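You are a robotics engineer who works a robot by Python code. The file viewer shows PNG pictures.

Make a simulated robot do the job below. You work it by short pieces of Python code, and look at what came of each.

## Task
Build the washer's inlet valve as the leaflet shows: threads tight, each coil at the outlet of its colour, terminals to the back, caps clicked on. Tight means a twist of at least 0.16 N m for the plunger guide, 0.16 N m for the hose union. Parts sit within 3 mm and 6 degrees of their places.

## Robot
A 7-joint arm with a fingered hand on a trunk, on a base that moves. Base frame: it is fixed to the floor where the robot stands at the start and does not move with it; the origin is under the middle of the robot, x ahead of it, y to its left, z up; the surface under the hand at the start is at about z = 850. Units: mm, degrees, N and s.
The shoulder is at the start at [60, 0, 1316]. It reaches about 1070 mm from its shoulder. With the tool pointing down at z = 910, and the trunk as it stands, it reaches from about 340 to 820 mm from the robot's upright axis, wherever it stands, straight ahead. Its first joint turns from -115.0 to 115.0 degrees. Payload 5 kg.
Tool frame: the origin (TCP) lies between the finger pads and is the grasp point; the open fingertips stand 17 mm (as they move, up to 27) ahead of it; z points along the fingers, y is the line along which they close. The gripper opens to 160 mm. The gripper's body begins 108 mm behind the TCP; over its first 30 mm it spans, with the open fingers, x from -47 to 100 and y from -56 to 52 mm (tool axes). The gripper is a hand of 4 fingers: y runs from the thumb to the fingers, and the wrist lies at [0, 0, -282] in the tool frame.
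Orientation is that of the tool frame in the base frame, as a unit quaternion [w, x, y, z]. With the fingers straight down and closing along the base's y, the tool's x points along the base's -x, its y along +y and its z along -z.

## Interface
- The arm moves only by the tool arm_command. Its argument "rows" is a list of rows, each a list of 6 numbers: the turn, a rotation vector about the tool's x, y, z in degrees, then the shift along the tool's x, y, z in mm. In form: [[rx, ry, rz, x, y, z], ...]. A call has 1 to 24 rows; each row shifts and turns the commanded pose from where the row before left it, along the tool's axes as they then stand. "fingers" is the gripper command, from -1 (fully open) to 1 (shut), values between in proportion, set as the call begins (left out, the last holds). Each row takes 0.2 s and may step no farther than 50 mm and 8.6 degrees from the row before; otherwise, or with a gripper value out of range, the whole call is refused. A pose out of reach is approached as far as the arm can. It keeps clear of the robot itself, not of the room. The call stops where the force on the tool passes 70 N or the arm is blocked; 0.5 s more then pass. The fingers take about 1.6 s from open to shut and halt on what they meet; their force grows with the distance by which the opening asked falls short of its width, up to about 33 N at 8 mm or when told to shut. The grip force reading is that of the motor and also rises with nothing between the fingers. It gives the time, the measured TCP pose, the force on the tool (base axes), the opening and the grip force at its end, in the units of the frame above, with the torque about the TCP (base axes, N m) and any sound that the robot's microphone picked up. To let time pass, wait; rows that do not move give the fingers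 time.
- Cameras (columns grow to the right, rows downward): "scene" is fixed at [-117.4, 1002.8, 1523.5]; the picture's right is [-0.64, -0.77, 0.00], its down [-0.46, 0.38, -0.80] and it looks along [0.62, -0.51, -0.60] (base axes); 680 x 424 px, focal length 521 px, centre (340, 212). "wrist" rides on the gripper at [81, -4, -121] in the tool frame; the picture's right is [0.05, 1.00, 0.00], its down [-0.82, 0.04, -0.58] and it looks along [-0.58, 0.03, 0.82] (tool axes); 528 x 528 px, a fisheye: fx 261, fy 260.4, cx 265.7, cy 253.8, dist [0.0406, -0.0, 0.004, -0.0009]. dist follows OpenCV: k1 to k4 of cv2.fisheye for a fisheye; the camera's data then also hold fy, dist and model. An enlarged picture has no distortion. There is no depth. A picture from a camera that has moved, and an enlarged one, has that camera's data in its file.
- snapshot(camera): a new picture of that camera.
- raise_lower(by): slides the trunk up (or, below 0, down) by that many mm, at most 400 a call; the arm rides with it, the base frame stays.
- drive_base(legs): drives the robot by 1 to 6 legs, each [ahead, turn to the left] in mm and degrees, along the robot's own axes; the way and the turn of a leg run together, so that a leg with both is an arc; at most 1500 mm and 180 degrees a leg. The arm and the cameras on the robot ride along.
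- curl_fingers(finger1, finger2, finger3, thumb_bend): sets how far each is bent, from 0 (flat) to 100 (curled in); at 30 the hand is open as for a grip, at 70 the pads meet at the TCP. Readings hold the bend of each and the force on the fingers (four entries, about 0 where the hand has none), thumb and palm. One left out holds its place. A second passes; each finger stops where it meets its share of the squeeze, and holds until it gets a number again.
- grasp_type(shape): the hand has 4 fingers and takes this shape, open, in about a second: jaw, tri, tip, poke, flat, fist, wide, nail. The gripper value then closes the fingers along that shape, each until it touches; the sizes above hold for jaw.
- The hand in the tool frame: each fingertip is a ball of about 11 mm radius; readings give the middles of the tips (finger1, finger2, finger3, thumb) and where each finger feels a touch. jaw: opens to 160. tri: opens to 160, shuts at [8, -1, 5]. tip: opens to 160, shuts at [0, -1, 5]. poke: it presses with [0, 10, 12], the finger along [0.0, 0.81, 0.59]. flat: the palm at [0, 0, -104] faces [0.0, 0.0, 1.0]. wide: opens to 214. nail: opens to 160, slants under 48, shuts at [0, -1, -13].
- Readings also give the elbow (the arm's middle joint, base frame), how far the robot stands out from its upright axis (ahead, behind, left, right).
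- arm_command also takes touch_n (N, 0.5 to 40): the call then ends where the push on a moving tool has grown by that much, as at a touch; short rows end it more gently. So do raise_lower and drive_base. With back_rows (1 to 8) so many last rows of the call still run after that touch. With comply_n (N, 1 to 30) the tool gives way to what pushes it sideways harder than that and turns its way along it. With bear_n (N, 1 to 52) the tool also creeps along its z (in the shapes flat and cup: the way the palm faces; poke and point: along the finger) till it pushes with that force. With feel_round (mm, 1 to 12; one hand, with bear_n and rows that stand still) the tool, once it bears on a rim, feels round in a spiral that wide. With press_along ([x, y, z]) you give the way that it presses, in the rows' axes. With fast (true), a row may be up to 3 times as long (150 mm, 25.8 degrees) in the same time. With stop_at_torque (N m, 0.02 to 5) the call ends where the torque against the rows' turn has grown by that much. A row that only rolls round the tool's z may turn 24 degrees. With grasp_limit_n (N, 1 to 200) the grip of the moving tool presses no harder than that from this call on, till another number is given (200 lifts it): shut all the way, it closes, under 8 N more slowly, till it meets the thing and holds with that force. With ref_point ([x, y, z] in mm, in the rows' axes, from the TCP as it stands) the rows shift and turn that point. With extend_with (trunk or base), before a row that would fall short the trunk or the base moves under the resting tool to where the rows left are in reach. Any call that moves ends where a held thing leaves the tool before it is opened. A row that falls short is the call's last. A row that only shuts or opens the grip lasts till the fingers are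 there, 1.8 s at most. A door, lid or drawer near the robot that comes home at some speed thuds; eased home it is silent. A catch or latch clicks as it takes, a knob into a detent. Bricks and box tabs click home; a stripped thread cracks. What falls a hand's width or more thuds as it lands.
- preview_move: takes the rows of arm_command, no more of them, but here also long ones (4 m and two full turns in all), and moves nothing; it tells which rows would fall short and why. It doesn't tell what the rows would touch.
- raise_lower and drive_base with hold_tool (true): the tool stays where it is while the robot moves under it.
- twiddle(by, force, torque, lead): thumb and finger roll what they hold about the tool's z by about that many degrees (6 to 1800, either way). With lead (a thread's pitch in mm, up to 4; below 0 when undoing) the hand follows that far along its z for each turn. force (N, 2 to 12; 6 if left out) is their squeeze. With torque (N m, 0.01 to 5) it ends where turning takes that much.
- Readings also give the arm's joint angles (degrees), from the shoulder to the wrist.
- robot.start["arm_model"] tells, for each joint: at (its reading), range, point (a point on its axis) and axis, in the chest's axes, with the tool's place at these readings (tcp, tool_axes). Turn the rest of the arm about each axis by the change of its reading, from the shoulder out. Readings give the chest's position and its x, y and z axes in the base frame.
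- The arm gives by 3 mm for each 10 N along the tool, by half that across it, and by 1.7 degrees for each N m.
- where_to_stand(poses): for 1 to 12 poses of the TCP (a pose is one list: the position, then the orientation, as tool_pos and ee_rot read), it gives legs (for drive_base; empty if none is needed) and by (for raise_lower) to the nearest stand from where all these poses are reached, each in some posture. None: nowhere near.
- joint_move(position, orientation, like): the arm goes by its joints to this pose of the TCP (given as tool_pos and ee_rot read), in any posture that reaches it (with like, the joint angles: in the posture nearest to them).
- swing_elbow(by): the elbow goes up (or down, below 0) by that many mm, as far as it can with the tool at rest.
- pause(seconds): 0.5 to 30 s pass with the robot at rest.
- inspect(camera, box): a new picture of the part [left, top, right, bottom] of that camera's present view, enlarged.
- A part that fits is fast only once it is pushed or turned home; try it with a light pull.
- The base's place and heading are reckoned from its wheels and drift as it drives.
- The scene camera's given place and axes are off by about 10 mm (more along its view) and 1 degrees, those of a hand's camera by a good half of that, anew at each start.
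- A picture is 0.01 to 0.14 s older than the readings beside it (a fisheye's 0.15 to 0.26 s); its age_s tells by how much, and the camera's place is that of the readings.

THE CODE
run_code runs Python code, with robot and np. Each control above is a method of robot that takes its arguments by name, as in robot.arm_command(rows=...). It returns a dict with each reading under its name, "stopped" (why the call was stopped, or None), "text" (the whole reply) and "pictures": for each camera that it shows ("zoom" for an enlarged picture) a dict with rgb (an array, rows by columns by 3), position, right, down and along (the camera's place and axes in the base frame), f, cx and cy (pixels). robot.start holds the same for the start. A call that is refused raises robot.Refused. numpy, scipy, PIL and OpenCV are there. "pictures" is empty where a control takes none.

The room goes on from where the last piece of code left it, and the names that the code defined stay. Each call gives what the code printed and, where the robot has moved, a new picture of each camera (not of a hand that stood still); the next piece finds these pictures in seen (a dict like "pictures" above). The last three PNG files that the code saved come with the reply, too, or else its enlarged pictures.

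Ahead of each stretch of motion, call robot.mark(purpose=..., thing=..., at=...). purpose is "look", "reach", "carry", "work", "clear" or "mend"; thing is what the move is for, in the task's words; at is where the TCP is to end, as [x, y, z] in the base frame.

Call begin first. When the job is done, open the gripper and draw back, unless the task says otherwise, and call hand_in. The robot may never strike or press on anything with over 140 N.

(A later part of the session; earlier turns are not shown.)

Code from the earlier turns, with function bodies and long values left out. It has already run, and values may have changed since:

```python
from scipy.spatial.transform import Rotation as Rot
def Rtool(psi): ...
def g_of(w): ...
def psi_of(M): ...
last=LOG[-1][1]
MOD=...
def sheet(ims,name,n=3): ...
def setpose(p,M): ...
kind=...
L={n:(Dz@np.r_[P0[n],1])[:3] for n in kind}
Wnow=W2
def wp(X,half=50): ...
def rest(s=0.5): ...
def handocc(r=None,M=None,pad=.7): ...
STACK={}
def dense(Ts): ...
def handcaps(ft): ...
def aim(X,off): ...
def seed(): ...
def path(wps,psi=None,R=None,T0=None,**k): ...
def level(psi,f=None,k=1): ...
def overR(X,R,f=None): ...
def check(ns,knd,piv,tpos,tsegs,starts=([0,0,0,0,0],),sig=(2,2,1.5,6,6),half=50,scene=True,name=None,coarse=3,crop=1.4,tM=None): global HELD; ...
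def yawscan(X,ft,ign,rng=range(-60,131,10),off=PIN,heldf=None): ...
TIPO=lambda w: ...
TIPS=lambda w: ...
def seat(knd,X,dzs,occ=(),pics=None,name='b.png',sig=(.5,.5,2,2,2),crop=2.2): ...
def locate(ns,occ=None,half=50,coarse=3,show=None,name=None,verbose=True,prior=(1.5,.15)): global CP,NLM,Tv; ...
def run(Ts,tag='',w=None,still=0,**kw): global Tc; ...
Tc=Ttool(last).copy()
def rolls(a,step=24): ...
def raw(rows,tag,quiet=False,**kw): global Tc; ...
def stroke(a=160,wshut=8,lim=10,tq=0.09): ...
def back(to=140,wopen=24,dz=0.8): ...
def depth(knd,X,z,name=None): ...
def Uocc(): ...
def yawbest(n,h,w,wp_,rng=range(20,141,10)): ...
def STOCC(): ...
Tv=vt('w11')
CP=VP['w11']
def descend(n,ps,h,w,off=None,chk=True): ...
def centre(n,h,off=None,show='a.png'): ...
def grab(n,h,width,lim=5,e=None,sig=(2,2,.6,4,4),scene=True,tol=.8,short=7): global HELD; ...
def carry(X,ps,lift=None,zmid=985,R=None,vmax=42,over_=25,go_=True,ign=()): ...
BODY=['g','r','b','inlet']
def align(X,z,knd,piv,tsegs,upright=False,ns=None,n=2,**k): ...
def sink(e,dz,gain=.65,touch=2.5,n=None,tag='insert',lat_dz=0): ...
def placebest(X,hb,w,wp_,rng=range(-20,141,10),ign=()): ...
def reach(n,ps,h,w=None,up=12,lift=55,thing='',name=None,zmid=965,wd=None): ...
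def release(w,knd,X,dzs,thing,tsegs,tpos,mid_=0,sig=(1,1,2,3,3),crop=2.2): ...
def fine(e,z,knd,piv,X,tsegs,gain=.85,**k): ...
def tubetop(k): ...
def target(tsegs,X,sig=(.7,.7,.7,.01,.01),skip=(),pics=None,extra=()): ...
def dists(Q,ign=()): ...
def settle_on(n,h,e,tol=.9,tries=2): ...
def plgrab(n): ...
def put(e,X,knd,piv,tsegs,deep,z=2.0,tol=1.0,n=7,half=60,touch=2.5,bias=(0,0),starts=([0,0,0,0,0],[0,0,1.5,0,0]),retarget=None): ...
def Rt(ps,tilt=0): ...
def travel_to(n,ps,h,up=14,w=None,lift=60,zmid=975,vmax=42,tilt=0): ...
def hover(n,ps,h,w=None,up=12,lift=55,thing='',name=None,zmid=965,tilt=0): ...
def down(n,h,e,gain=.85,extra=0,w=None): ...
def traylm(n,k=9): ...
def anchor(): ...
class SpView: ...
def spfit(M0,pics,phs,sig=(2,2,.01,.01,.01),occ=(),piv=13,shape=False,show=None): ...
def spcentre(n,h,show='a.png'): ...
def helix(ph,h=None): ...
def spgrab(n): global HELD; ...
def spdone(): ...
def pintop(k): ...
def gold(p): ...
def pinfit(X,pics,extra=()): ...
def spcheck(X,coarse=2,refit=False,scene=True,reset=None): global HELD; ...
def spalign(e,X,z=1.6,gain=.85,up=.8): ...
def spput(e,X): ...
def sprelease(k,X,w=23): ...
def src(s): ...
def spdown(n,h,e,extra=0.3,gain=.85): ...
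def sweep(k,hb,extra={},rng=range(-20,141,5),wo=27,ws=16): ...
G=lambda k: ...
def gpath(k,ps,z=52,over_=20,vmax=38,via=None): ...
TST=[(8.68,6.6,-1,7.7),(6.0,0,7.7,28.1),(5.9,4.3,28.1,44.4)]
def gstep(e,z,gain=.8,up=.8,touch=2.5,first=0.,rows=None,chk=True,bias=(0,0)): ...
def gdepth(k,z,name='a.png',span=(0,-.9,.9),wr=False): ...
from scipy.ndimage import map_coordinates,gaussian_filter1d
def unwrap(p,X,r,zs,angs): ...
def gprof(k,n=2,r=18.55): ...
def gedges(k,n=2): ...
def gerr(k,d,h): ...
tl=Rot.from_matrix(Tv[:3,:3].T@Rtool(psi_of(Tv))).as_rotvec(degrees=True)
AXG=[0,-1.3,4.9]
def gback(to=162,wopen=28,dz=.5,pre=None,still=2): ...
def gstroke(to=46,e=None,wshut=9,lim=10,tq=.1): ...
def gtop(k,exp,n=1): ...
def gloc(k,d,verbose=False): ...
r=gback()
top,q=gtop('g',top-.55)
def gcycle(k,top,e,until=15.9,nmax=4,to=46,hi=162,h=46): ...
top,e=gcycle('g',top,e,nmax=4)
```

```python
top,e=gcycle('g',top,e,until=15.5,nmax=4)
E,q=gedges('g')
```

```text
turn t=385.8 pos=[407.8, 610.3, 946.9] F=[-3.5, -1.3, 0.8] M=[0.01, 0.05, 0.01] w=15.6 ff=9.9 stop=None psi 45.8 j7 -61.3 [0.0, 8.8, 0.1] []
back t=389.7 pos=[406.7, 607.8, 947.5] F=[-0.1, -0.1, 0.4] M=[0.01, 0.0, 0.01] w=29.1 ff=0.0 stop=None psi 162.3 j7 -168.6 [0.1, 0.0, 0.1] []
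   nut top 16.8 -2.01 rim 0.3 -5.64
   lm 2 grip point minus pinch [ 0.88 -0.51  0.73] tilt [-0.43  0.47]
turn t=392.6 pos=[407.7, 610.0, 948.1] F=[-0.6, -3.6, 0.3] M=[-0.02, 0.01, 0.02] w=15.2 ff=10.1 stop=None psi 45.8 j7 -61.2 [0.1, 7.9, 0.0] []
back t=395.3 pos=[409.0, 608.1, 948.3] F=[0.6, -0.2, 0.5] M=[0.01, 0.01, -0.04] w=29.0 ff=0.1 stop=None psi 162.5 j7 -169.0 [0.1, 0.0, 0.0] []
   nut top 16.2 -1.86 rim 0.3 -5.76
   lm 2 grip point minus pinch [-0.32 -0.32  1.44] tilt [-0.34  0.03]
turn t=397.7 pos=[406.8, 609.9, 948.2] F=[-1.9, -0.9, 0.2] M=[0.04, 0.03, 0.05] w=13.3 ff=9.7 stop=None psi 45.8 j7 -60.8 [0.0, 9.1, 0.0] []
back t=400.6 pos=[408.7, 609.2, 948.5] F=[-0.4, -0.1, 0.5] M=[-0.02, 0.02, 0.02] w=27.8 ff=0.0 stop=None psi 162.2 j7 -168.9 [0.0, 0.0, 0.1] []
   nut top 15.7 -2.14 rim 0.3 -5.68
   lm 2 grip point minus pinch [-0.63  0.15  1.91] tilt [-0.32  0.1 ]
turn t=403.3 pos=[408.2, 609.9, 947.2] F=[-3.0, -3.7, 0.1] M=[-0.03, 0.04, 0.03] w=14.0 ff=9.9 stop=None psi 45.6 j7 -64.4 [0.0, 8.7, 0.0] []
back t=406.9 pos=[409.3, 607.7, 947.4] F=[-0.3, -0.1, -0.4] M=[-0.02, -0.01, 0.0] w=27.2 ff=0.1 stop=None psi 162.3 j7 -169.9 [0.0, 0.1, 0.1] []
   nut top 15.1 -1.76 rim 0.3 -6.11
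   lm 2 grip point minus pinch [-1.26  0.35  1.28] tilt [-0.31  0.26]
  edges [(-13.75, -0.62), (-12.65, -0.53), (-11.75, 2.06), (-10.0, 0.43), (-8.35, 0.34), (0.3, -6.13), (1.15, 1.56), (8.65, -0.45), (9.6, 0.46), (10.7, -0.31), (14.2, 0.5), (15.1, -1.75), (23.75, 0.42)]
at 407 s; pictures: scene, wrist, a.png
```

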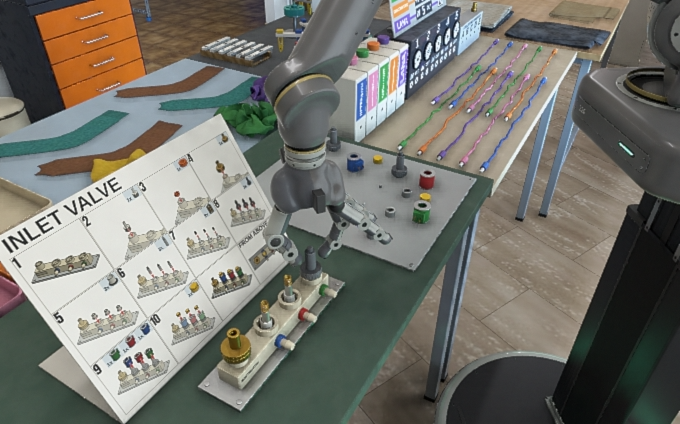

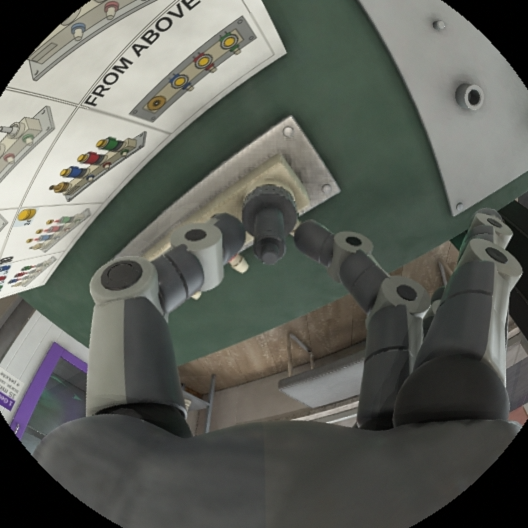

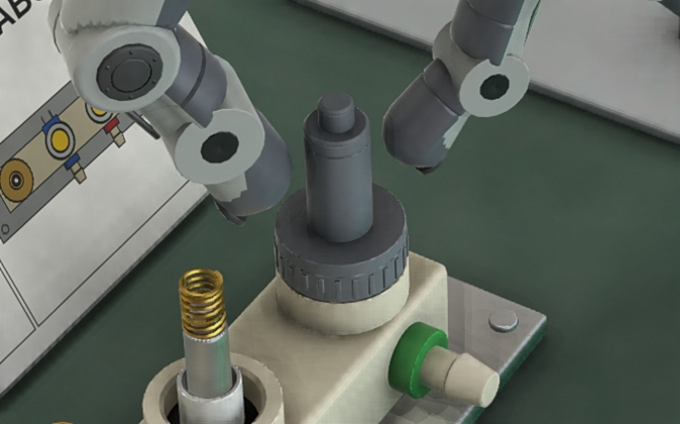

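```python
top,e=gcycle('g',top,e,until=14,nmax=1)
E,q=gedges('g')
```

```text
turn t=409.0 pos=[407.6, 610.9, 945.9] F=[4.0, 1.9, -0.3] M=[0.02, 0.02, 0.08] w=16.6 ff=10.8 stop=None psi 45.9 j7 -63.9 [0.0, 6.6, 0.1] []
back t=412.0 pos=[407.8, 607.7, 946.4] F=[-0.2, -0.3, 0.1] M=[-0.04, -0.01, 0.02] w=29.0 ff=0.0 stop=None psi 162.1 j7 -168.9 [0.0, 0.0, 0.0] []
   nut top 15.05 -1.85 rim 0.3 -6.2
   lm 2 grip point minus pinch [ 0.61 -0.98  1.46] tilt [-0.22  0.42]
not sinking
  edges [(-13.75, -0.6), (-12.65, -0.51), (-11.75, 2.14), (-10.0, 0.43), (-8.35, 0.34), (0.3, -6.22), (1.1, 1.75), (8.55, -0.45), (9.4, 0.52), (14.15, 0.47), (15.05, -1.83), (23.65, 0.44)]
at 412 s; pictures: scene, wrist, a.png
```

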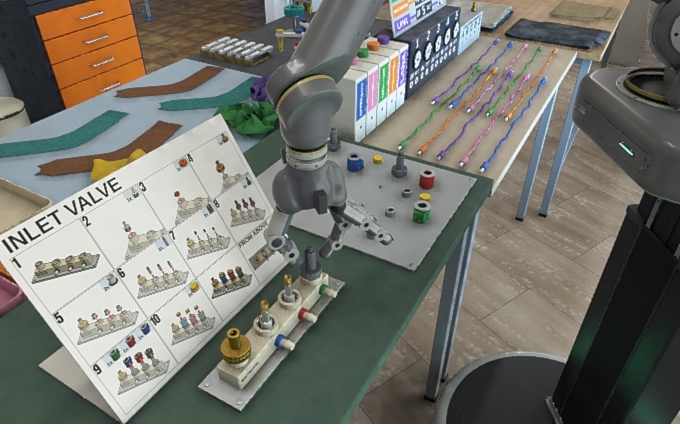

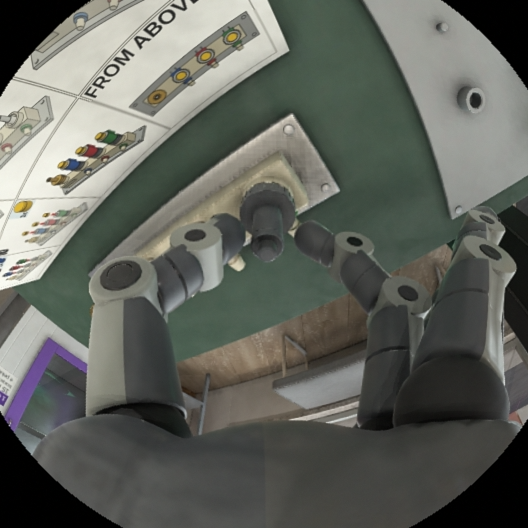

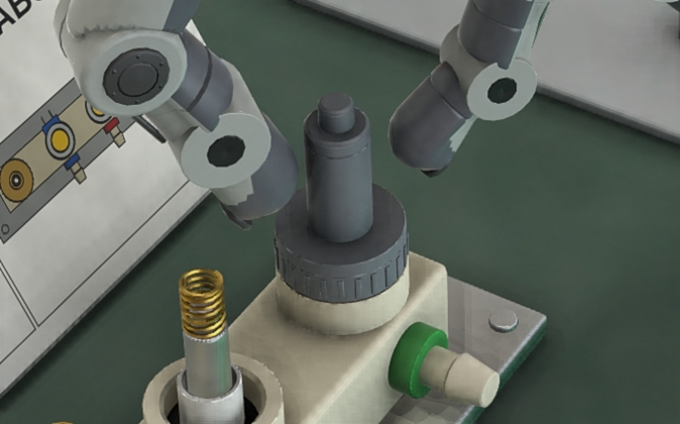

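```python
def mom(n=8):
    Ms=[];Fs=[]
    for i in range(n):
        s=robot.snapshot(camera='scene')
        if 'moment' not in s: print(s.keys());return None
        Ms.append(s['moment']);Fs.append(s['ft_force'])
    Ms=np.array(Ms);print('   M',np.round(Ms.mean(0),3).tolist(),'sd',np.round(Ms.std(0),3).tolist(),'F',np.round(np.mean(Fs,0),1).tolist());return Ms.mean(0),np.mean(Fs,0)
m0=mom()
r=raw([[0,0,0,.5,-.8,1.0],[0]*6,[0]*6,[0]*6],'grip',fingers=g_of(5),grasp_limit_n=28);print(r['fingertips'],r['finger forces'],r['touch'])
m1=mom()
```

```text
dict_keys(['stopped', 'text', 'taken', 'pictures'])
grip t=413.2 pos=[409.2, 608.6, 945.5] F=[0.9, -1.0, -0.5] M=[-0.04, 0.05, -0.01] w=18.0 ff=27.7 stop=None psi 161.9 j7 -169.0 [0.1, 22.4, 0.0] ['mean force: [0.07, -0.21, 0.18]']
[[30.6, 115.7, -7.1], [0.3, 15.0, 5.2], [-30.0, 114.6, -6.7], [-0.5, -19.3, 3.4]] [0.1, 22.4, 0.0, 0.0, 22.1, 0.0] [None, [0.2, 7.9, 4.9], None, [-1.1, -10.1, 3.1]]
dict_keys(['stopped', 'text', 'taken', 'pictures'])
at 413 s; pictures: scene, wrist
```

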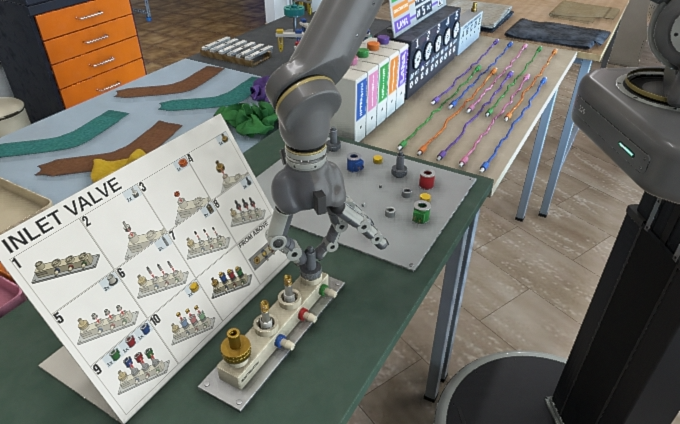

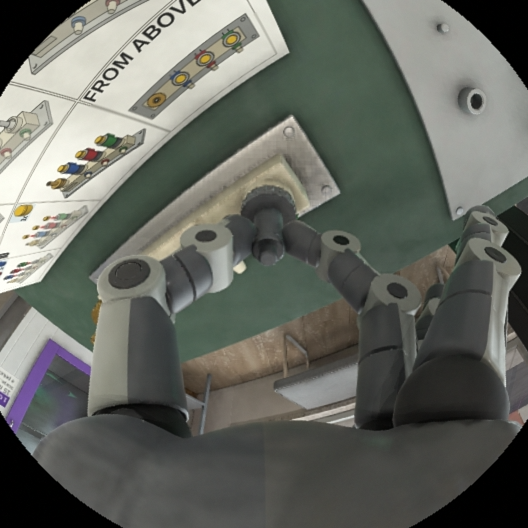

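```python
r=raw([[0,0,2,0,0,0]]*18,'tighten',ref_point=AXG,fingers=g_of(3),grasp_limit_n=33,stop_at_torque=.19);print(r['fingertips'],r['finger forces'],r['touch'],r['stopped'])
r=rest(.5)
```

```text
tighten t=416.4 pos=[409.0, 609.1, 945.2] F=[0.4, -2.2, 0.2] M=[-0.05, 0.04, 0.16] w=17.4 ff=33.3 stop=stopped in row 8: the torque grew by the amount asked; the commanded pose is now the measured one psi 148.8 j7 -156.3 [0.1, 30.0, 0.0] []
[[29.8, 93.5, 3.7], [0.1, 15.5, 5.3], [-30.4, 99.0, 2.8], [0.2, -18.1, 2.9]] [0.1, 30.0, 0.0, 0.0, 29.0, 0.0] [None, [0.5, 9.3, 3.5], None, [0.5, -9.4, 3.8]] stopped in row 8: the torque grew by the amount asked; the commanded pose is now the measured one
rest t=417.0 pos=[409.0, 609.1, 945.2] F=[-0.2, -2.5, 0.2] M=[-0.03, 0.02, 0.13] w=17.4 ff=32.9 stop=None
at 417 s; pictures: scene, wrist
```

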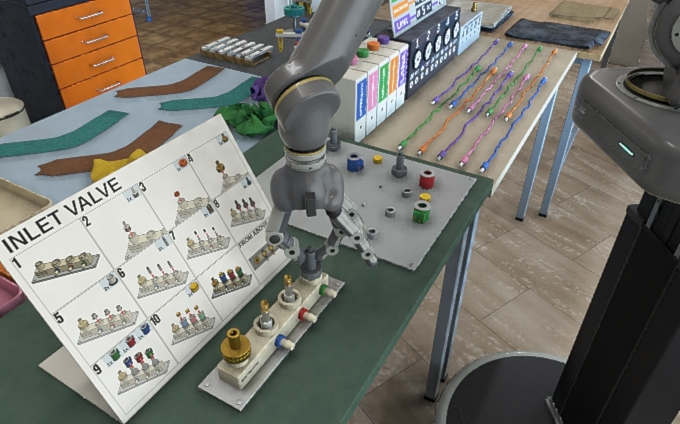

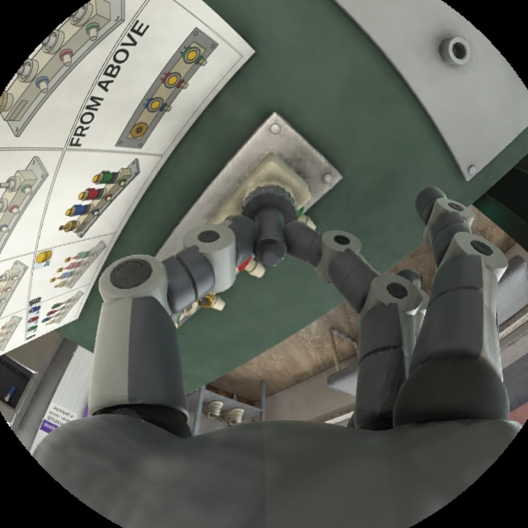

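```python
r=raw([[0,0,2,0,0,0]]*4+[[0]*6],'tighten',ref_point=AXG,stop_at_torque=.14);print(r['fingertips'],r['finger forces'],r['touch'],r['stopped'])
r=rest(.5)
```

```text
tighten t=418.4 pos=[408.9, 609.0, 945.1] F=[0.0, -1.7, 0.3] M=[-0.07, 0.03, 0.26] w=17.4 ff=32.8 stop=None psi 141.5 j7 -149.3 [0.0, 30.4, 0.0] []
[[29.8, 93.5, 3.7], [0.1, 15.5, 5.3], [-30.4, 99.0, 2.8], [0.2, -18.1, 2.9]] [0.0, 30.4, 0.0, 0.0, 30.3, 0.0] [None, [-0.3, 8.5, 3.5], None, [1.1, -9.4, 3.0]] None
rest t=418.9 pos=[408.9, 609.0, 945.1] F=[0.2, -0.1, -0.5] M=[-0.05, -0.02, 0.25] w=17.4 ff=33.1 stop=None
at 419 s; pictures: scene, wrist
```

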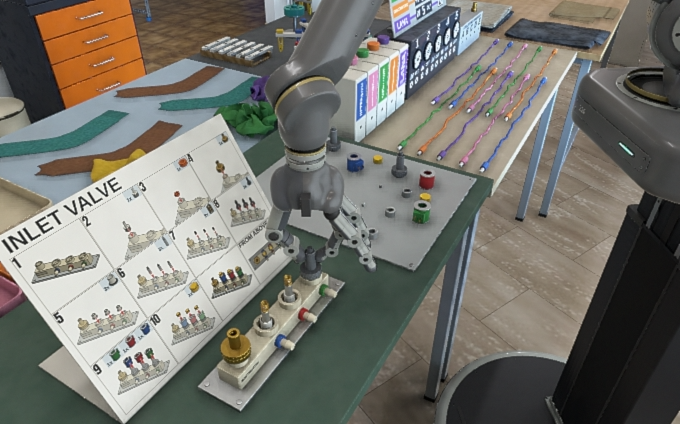

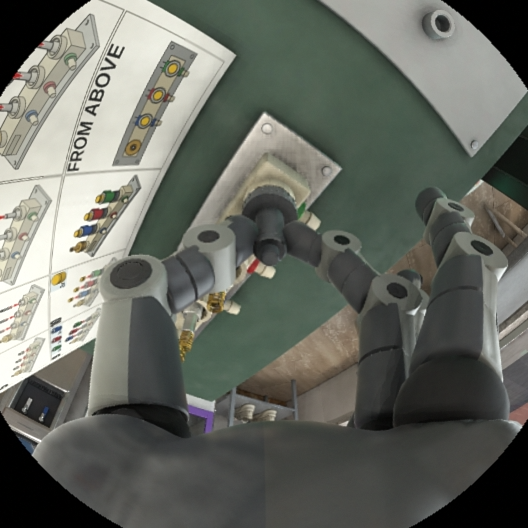

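```python
robot.mark(purpose='clear',thing='plunger guide at the green outlet',at=(Tc[:3,3]+[0,0,50]).tolist())
r=run([],'open',w=32,still=2,grasp_limit_n=8)
top,q=gtop('g',15);GD=top-20.4;gloc('g',GD,True);seed();TOPS={'g':top}
n='g3';yawbest(n,47,32,15,rng=range(10,71,10))
Ts,c=travel_to(n,40,47,up=14,w=32,lift=50,zmid=1000);print(np.round([M[:3,3] for M in Ts],0).tolist())
```

```text
open t=420.6 pos=[408.4, 608.1, 944.7] F=[-0.3, -0.6, 0.0] M=[0.0, 0.0, -0.02] w=32.8 ff=0.1 stop=None dev [1.26 0.62 0.59] [-0.32 -0.31  0.06] ['mean force: [0.0, -0.11, 0.44]']
   nut top 15.0 -1.71 rim 0.3 -5.97
locate [ 0.02 -0.01  0.07  0.09 -0.45  1.34] {'g': (0.12, 0.81), 'r': (0.19, 0.88), 'b': (0.04, 0.54), 'gd_g': (0.12, 0.62)} 
  true-cmd [ 1.32 -0.88  1.03] tilt [ 0.15 -0.01  0.03]
g3 10:43(peg2) 20:39(peg2) 30:39(peg2) 40:32(cap2) 50:26(cap2) 60:21(red) 70:11(red)
18 rows, clear [(6.6, 'g3'), (10.6, 'gd_g'), (16.8, 'sp_g')]
[[408.0, 607.0, 952.0], [408.0, 607.0, 970.0], [415.0, 593.0, 991.0], [429.0, 560.0, 994.0], [444.0, 527.0, 993.0], [458.0, 494.0, 992.0], [473.0, 461.0, 991.0], [488.0, 428.0, 991.0], [503.0, 394.0, 990.0], [517.0, 361.0, 989.0], [532.0, 328.0, 988.0], [547.0, 295.0, 987.0], [561.0, 262.0, 986.0], [576.0, 229.0, 982.0], [584.0, 211.0, 962.0], [584.0, 210.0, 940.0], [584.0, 210.0, 927.0], [584.0, 210.0, 922.0]]
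at 421 s; pictures: scene, wrist, 1407_zoom.png, 1408_zoom.png, 1409_zoom.png
```

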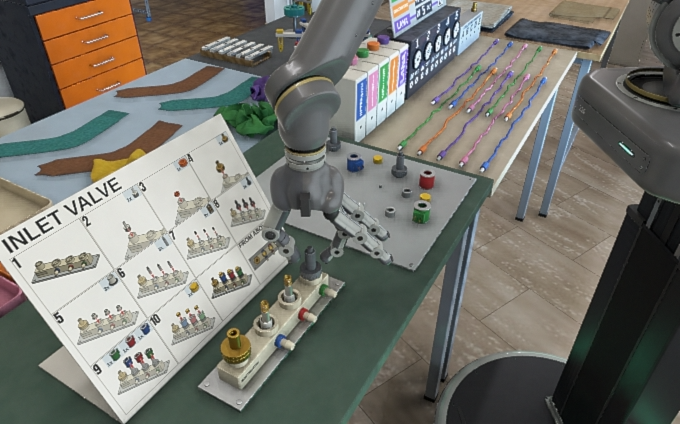

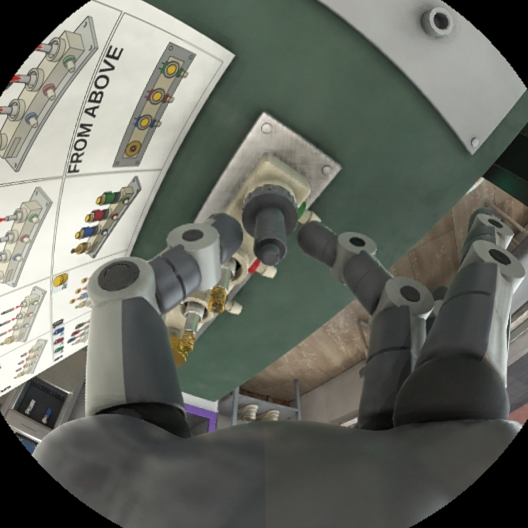

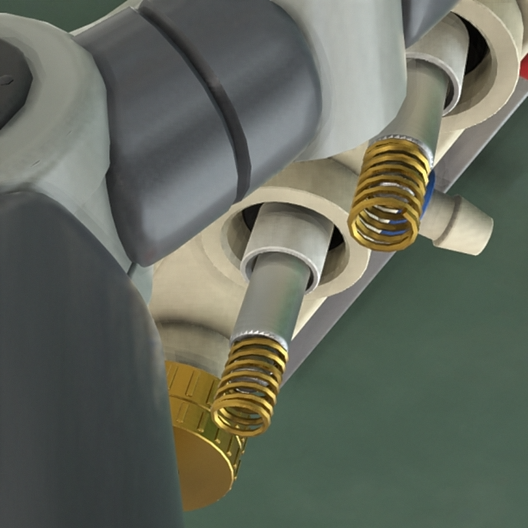

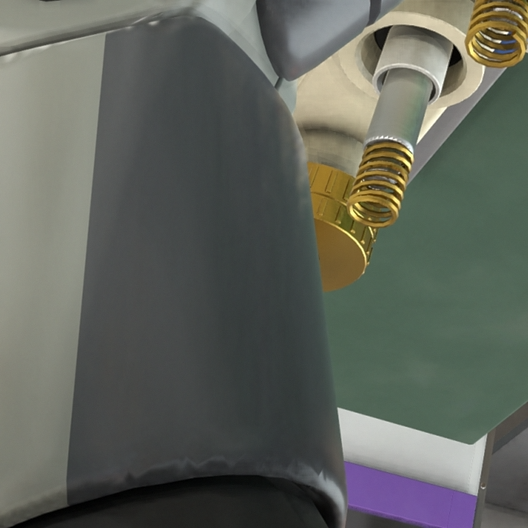

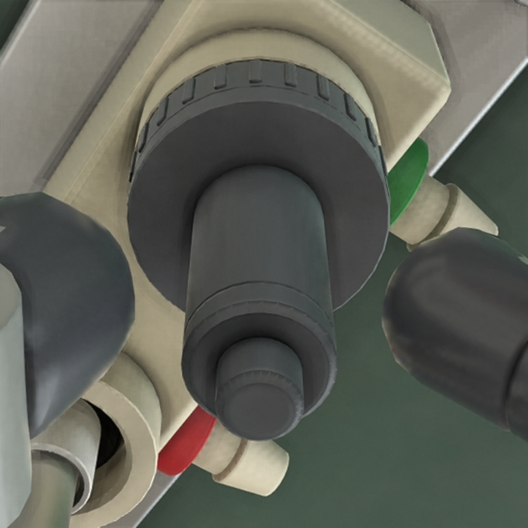

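```python
e=hover(n,40,47,w=32,up=14,lift=62,thing='plunger guide for the red outlet',zmid=1000)
assert np.hypot(*e[:2])<4.5
e=down(n,47,e,extra=.5)
```

```text
18 rows, clear [(6.6, 'g3'), (10.9, 'gd_g'), (17.2, 'sp_g')]
travel t=425.1 pos=[584.4, 212.3, 922.6] F=[0.6, 0.2, 0.3] M=[0.01, 0.04, -0.01] w=32.8 ff=0.2 stop=None dev [0.23 1.84 0.79] [-0.4   0.1  -0.12] ['mean force: [0.1, 0.01, -0.08]']
locate [-0.11 -0.01 -0.05  1.44  0.15 -0.32] {'g3': (0.14, 0.66), 'red': (0.11, 0.63), 'cap2': (0.07, 0.75), 'blue': (0.14, 0.41), 'p1': (0.26, 0.45), 'h2': (0.19, 0.57), 'green': (0.19, 0.56)} 
  true-cmd [1.78 0.53 1.29] tilt [-0.61 -0.33 -0.2 ]
  hover error [ 1.65  0.97 15.29] world [ -1.81  -0.48 -15.3 ]
down t=426.8 pos=[583.5, 211.2, 908.6] F=[-0.2, -0.2, 0.6] M=[0.01, 0.0, 0.04] w=32.8 ff=0.1 stop=None dev [0.87 1.14 1.59] [-0.4   0.1  -0.12] ['mean force: [-0.14, 0.0, -0.2]']
  landmarks 5 map error [0.06 0.18] [0.58] grasp point minus pinch [ 0.35 -0.19  1.06] pinch [ 0.3  -0.95  5.4 ]
at 427 s; pictures: scene, wrist, a.png
```

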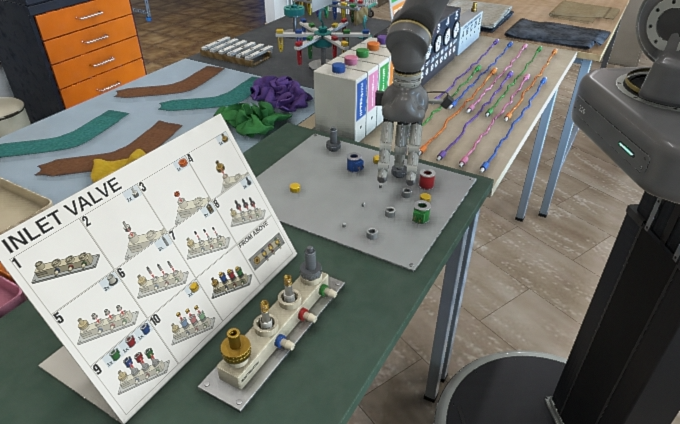

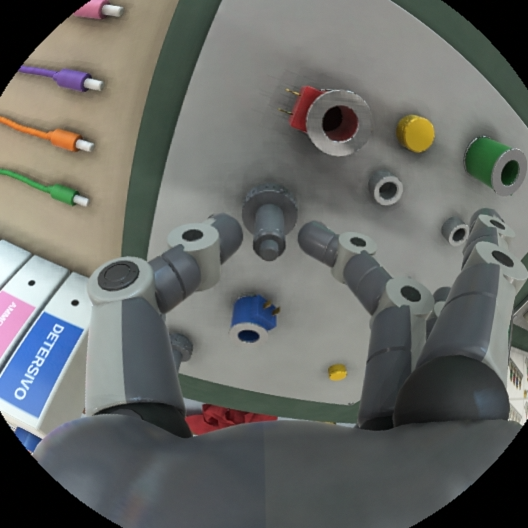

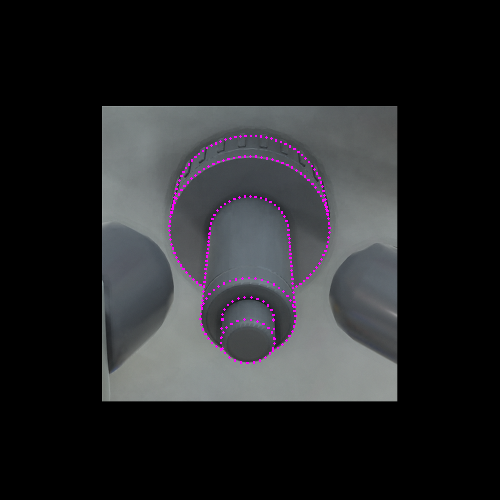

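```python
CP2={c:wp(L[c]+[0,0,18],55) for c in('red','blue','green')};W_g3=setpose(Wnow,CP)
H=grab(n,48,18.3,lim=8,short=9.3,scene=False)
k='r';Ts=gpath(k,140,z=51,over_=30)
```

```text
close t=428.7 pos=[583.4, 211.3, 908.6] F=[0.0, -0.1, -0.1] M=[0.02, 0.03, -0.02] w=15.6 ff=7.5 stop=None dev [0.77 1.24 1.59] [-0.4   0.1  -0.12] ['mean force: [-0.15, -0.08, 0.05]']
   [[30.2, 107.8, -3.0], [0.4, 17.5, 6.5], [-30.4, 105.8, 0.1], [0.6, -18.7, 3.6]] [0.0, 6.8, 0.0, 0.1, 6.8, 0.1] [None, [-0.7, 9.0, 6.3], None, [0.8, -8.8, 3.9]]
g [0.56] bottom in tool [-0.17 -1.46 52.95] axis in tool [0.17 1.07] lean [-1.16  1.25]
19 [(8.9, 'sp_r'), (13.6, 'gd_g'), (18.5, 'pl_r'), (26.8, 'sp_g'), (37.1, 'pl_g')] every row is in reach
fingertips at the last pose, as now bent (base frame): [[339.0, 569.0, 1007.0]
at 429 s; pictures: scene, wrist, b.png
```

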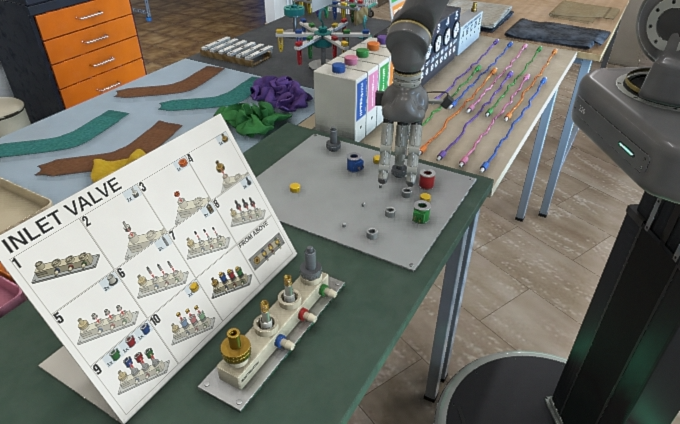

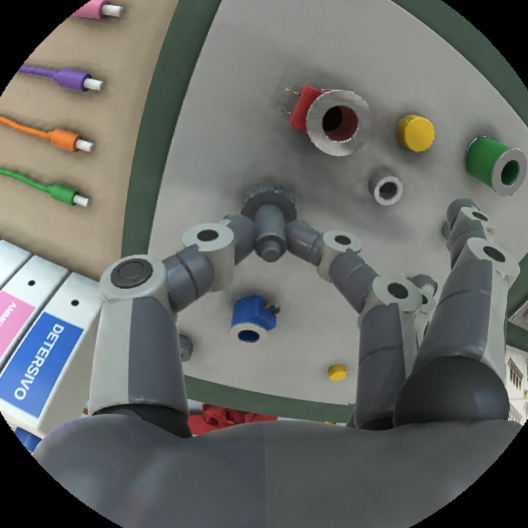

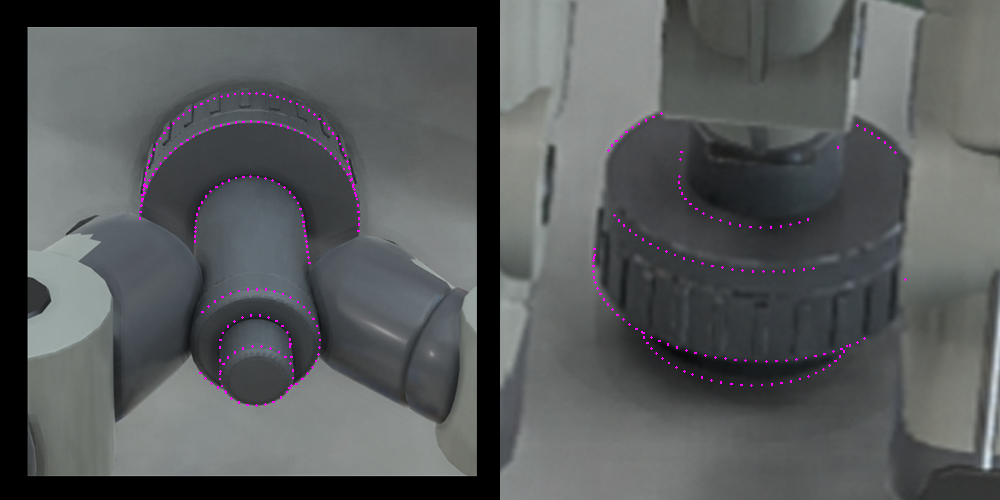

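```python
Ts=gpath(k,140,z=51,over_=42)
robot.mark(purpose='carry',thing='plunger guide for the red outlet',at=overR(L[k],Rtool(140)).tolist())
r=run(Ts,'carry',still=4)
BODY=['g','r','b','inlet','gd_g']
e=check(BODY,'g',46,L[k],TST,half=60,coarse=4,crop=1.3)
```

```text
20 [(8.9, 'sp_r'), (18.5, 'pl_r'), (23.5, 'gd_g'), (36.8, 'sp_g'), (37.8, 'red')] every row is in reach
fingertips at the last pose, as now bent (base frame): [[339.0, 569.0, 1007.0]
carry t=433.7 pos=[385.5, 671.6, 1003.5] F=[0.2, 0.3, -0.5] M=[0.01, -0.01, 0.01] w=15.4 ff=7.5 stop=None dev [-0.57  3.74 -1.52] [-0.2  -0.35 -0.24] ['mean force: [0.29, -0.19, -0.04]']
locate [ 0.03 -0.07  0.    0.25  0.11  0.97] {'g': (0.12, 0.79), 'r': (0.0, 0.63), 'gd_g': (0.16, 0.51)} 
  true-cmd [-1.18  0.28 -1.36] tilt [-0.56 -0.03 -0.19]
g [0.58, 0.38] bottom in tool [-0.33 -1.42 52.78] axis in tool [0.66 0.95] lean [-0.13 -0.59]
  bottom minus target [-0.89  0.52 49.82] tips [0.4, 17.5, 6.5] [0.6, -18.7, 3.6]
at 434 s; pictures: scene, wrist, a.png
```

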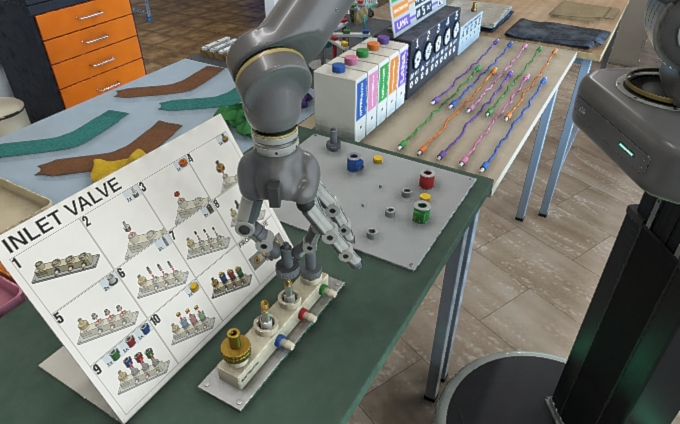

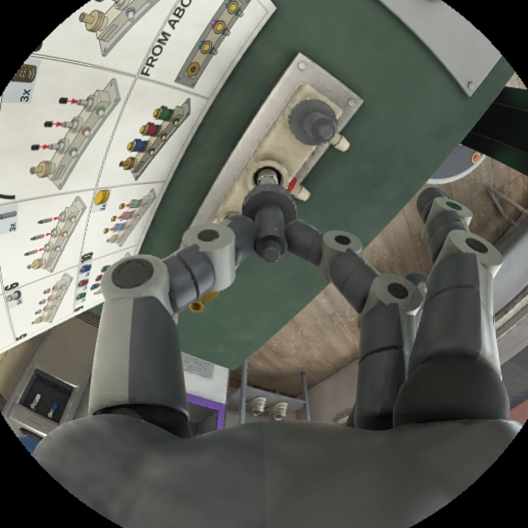

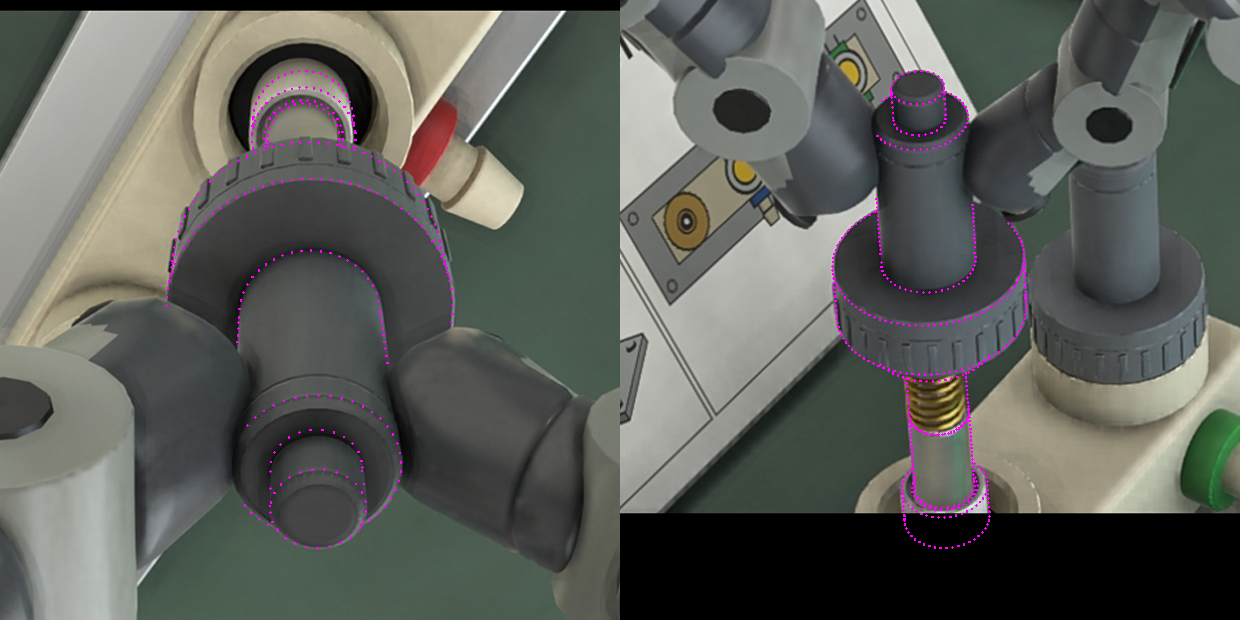

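```python
e=gstep(e,34,first=3,up=.5,touch=2.2)
```

```text
lower t=435.1 pos=[385.1, 670.9, 986.8] F=[0.1, 0.8, -0.4] M=[-0.02, 0.0, 0.04] w=15.4 ff=7.9 stop=None dev [-1.72  3.19 -2.41] [-0.36  0.   -0.13] []
rest t=435.8 pos=[385.1, 670.8, 987.0] F=[-0.3, -0.5, -0.1] M=[0.01, 0.02, -0.02] w=15.4 ff=8.8 stop=None
locate [ 0.03 -0.1  -0.   -0.47  0.31  0.61] {'g': (0.18, 0.8), 'r': (0.01, 0.6), 'gd_g': (0.24, 0.58)} 
  true-cmd [-1.39  0.41 -1.52] tilt [-0.97  0.34 -0.24]
g [0.57, 0.34] bottom in tool [-0.32 -1.19 52.18] axis in tool [1.06 0.79] lean [ 0.64 -0.32]
  bottom minus target [-0.82 -0.06 34.43] tips [0.4, 17.5, 6.5] [0.6, -18.7, 3.6]
at 436 s; pictures: scene, wrist, a.png
```

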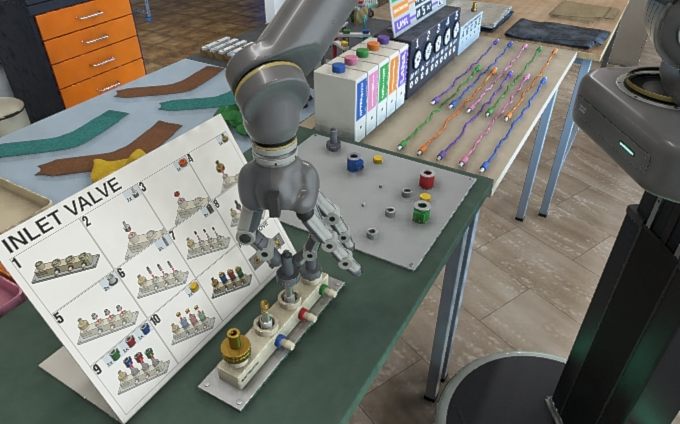

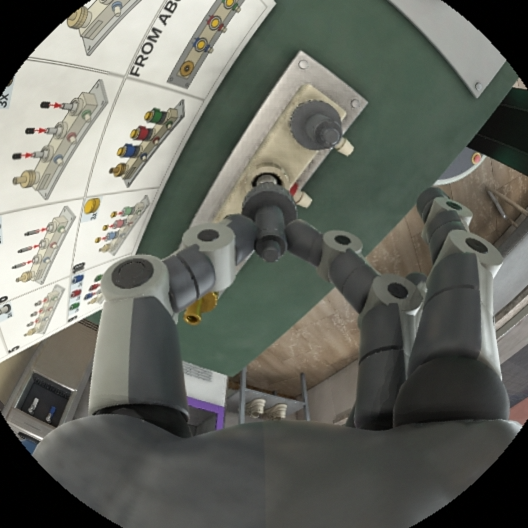

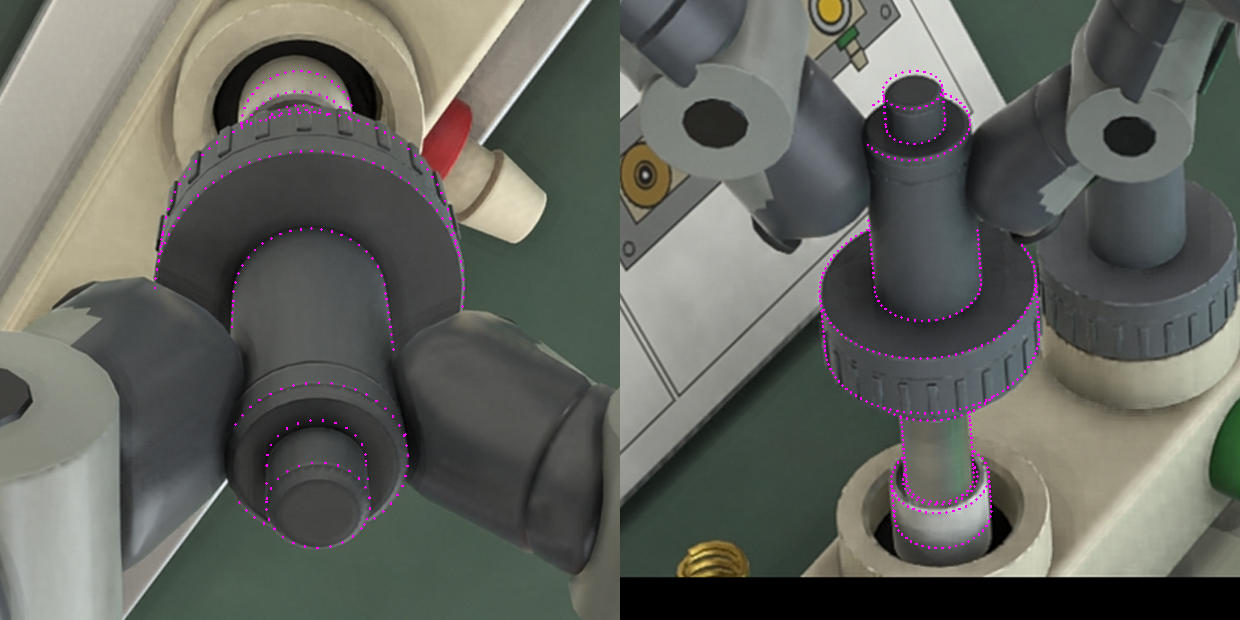

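```python
e=gstep(e,11,gain=.9,up=0,touch=2.0,first=1)
```

```text
lower t=437.7 pos=[386.4, 670.0, 965.3] F=[-0.4, -0.6, -0.1] M=[-0.03, -0.01, -0.03] w=15.4 ff=8.3 stop=None dev [-1.16  2.24 -0.47] [-0.36  0.   -0.13] []
rest t=438.4 pos=[386.4, 670.0, 965.1] F=[0.5, 0.4, 0.0] M=[0.01, -0.03, -0.01] w=15.4 ff=7.9 stop=None
locate [-0.01 -0.11 -0.03 -0.66 -1.28 -1.38] {'g': (0.15, 0.83), 'r': (0.04, 0.61), 'gd_g': (0.25, 0.67)} 
  true-cmd [-1.69  0.16 -1.52] tilt [-0.97  0.22 -0.32]
g [0.59, 0.34] bottom in tool [-0.15 -1.25 51.81] axis in tool [1.09 0.75] lean [ 0.57 -0.3 ]
  bottom minus target [-0.1  -0.31 11.37] tips [0.4, 17.5, 6.5] [0.6, -18.7, 3.6]
at 438 s; pictures: scene, wrist, a.png
```

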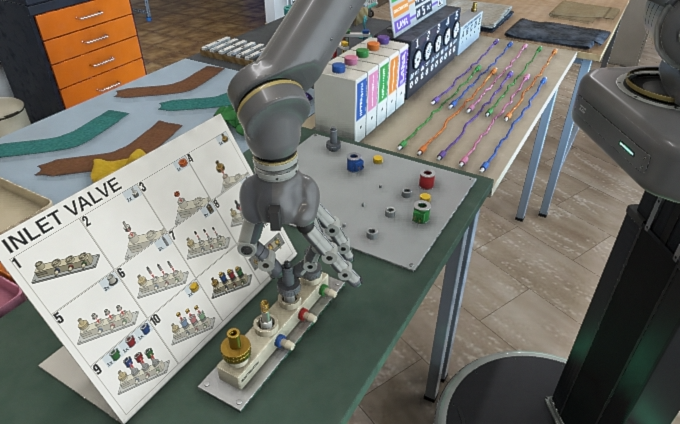

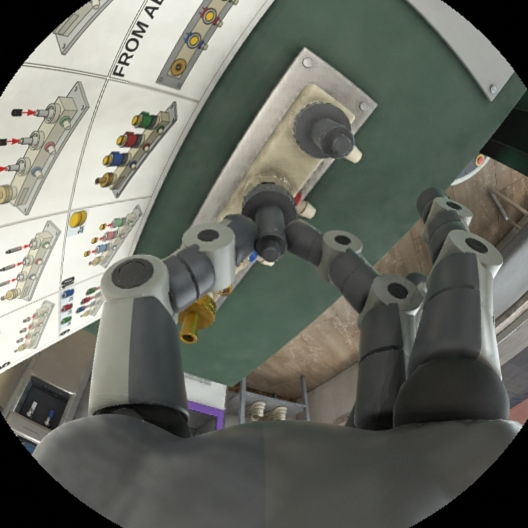

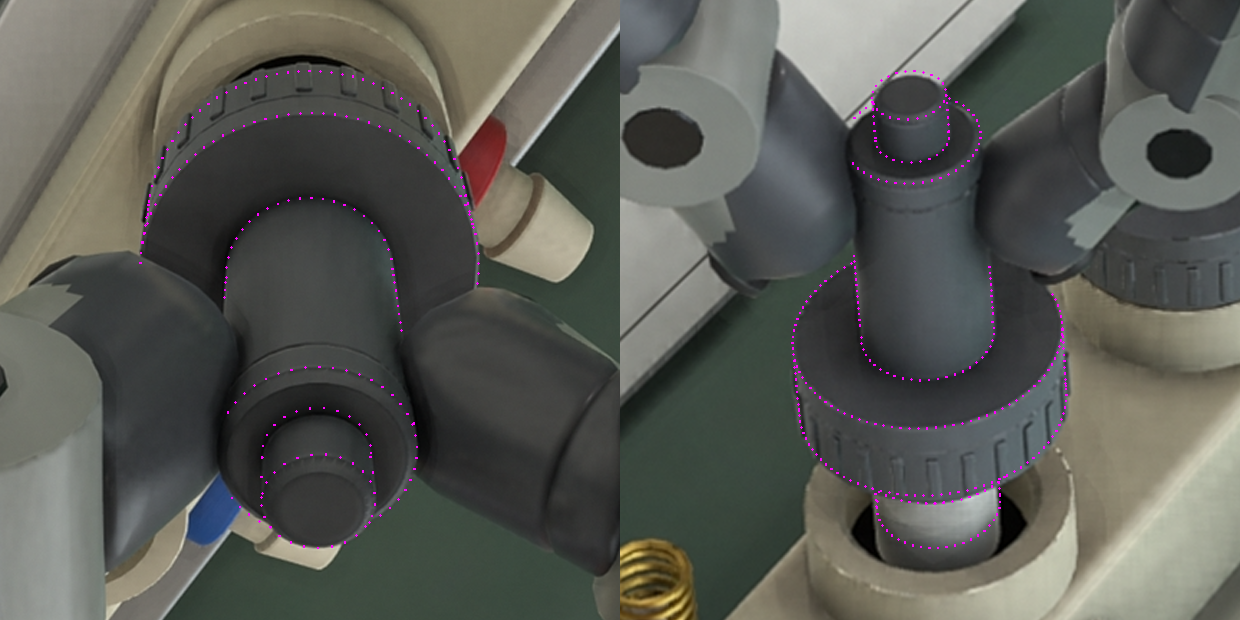

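```python
e=gstep(e,-3.5,gain=.6,up=0,touch=3.0,rows=6)
top,q=gtop(k,20.3);print(last['mean force'])
```

```text
lower t=440.4 pos=[386.4, 670.4, 953.7] F=[1.9, 0.8, 1.9] M=[-0.02, 0.02, 0.01] w=14.2 ff=8.3 stop=stopped in row 7: the force on the tool changed by as much as was asked; the commanded pose now lies on the row's line, as far along as the tool got dev [-1.22  2.46 -0.67] [-0.36  0.   -0.02] []
rest t=441.1 pos=[386.3, 670.3, 953.7] F=[0.9, 1.1, 0.5] M=[-0.02, 0.0, 0.0] w=14.2 ff=8.0 stop=None
locate [ 0.07 -0.12  0.01  0.65 -0.42  0.34] {'g': (0.12, 0.81), 'r': (0.15, 0.79), 'b': (0.3, 0.85), 'inlet': (0.05, 0.37), 'gd_g': (0.27, 0.64)} 
  true-cmd [-1.85  0.37 -1.72] tilt [-0.9   0.23 -0.21]
g [0.6, 0.35] bottom in tool [-0.34 -1.14 51.63] axis in tool [1.47 0.85] lean [ 0.81 -0.7 ]
  bottom minus target [-0.44  0.2  -0.06] tips [0.4, 17.5, 6.5] [0.6, -18.7, 3.6]
   nut top 20.45 -2.31 rim 0.4 -4.02
[1.81, 1.49, 0.65]
at 441 s; pictures: scene, wrist, a.png
```

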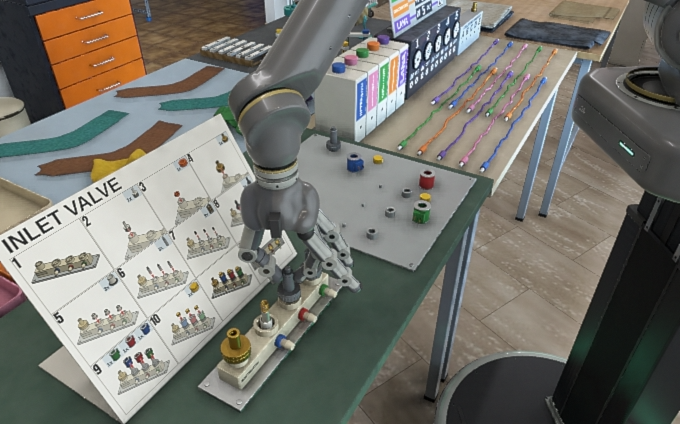

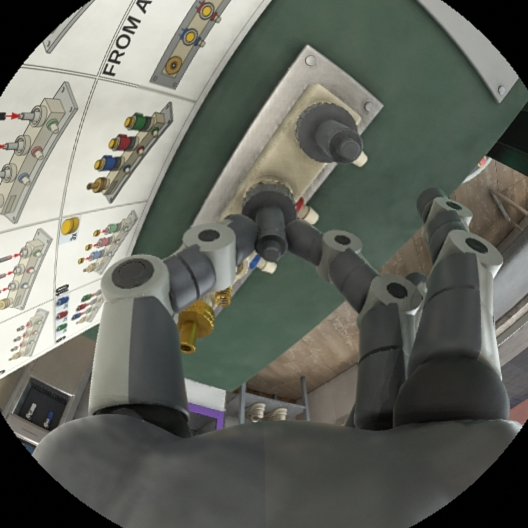

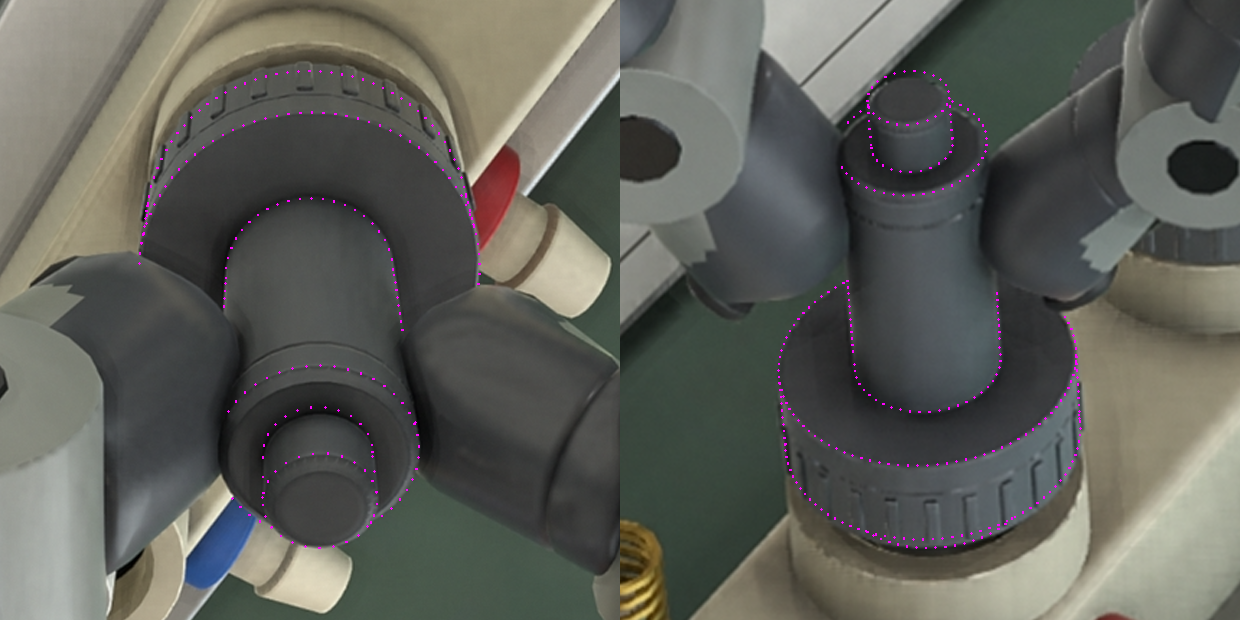

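```python
robot.mark(purpose='work',thing='plunger guide at the red outlet',at=Tc[:3,3].tolist())
tl=Rot.from_matrix(Tv[:3,:3].T@Rtool(psi_of(Tv))).as_rotvec(degrees=True)
r=raw([[0,0,x,0,0,0] for x in rolls(94)],'turn',ref_point=[.3,-.7,4.9],stop_at_torque=.1)
if not r['stopped']:
    a=np.radians(-94);tl2=np.array([[np.cos(a),-np.sin(a)],[np.sin(a),np.cos(a)]])@tl[:2]
    hi=165 if robot.preview_move(rows=[[0,0,-x,0,0,0] for x in rolls(168-psi_of(Tc))])['text'].startswith('every') else 160
    r=gback(hi,pre=[*(tl2*.9),0,0,0,0],dz=.5,still=1)
    top,q=gtop(k,20.0);e=gerr(k,top-20.5,46);sheet([q['rgb']],'a.png')
```

```text
turn t=442.4 pos=[384.3, 670.2, 953.2] F=[2.0, 0.1, -0.8] M=[0.03, 0.04, 0.04] w=14.2 ff=7.5 stop=None psi 45.9 j7 -66.0 [0.0, 6.7, 0.0] []
back t=445.4 pos=[387.1, 669.1, 952.7] F=[0.4, -1.0, -0.3] M=[-0.02, 0.02, 0.0] w=27.1 ff=0.1 stop=None psi 165.1 j7 -173.0 [0.0, 0.2, 0.0] []
   nut top 20.0 -1.9 rim 0.4 -4.17
   lm 4 grip point minus pinch [-0.42  0.24  1.57] tilt [-0.05 -0.29]
at 445 s; pictures: scene, wrist, a.png
```

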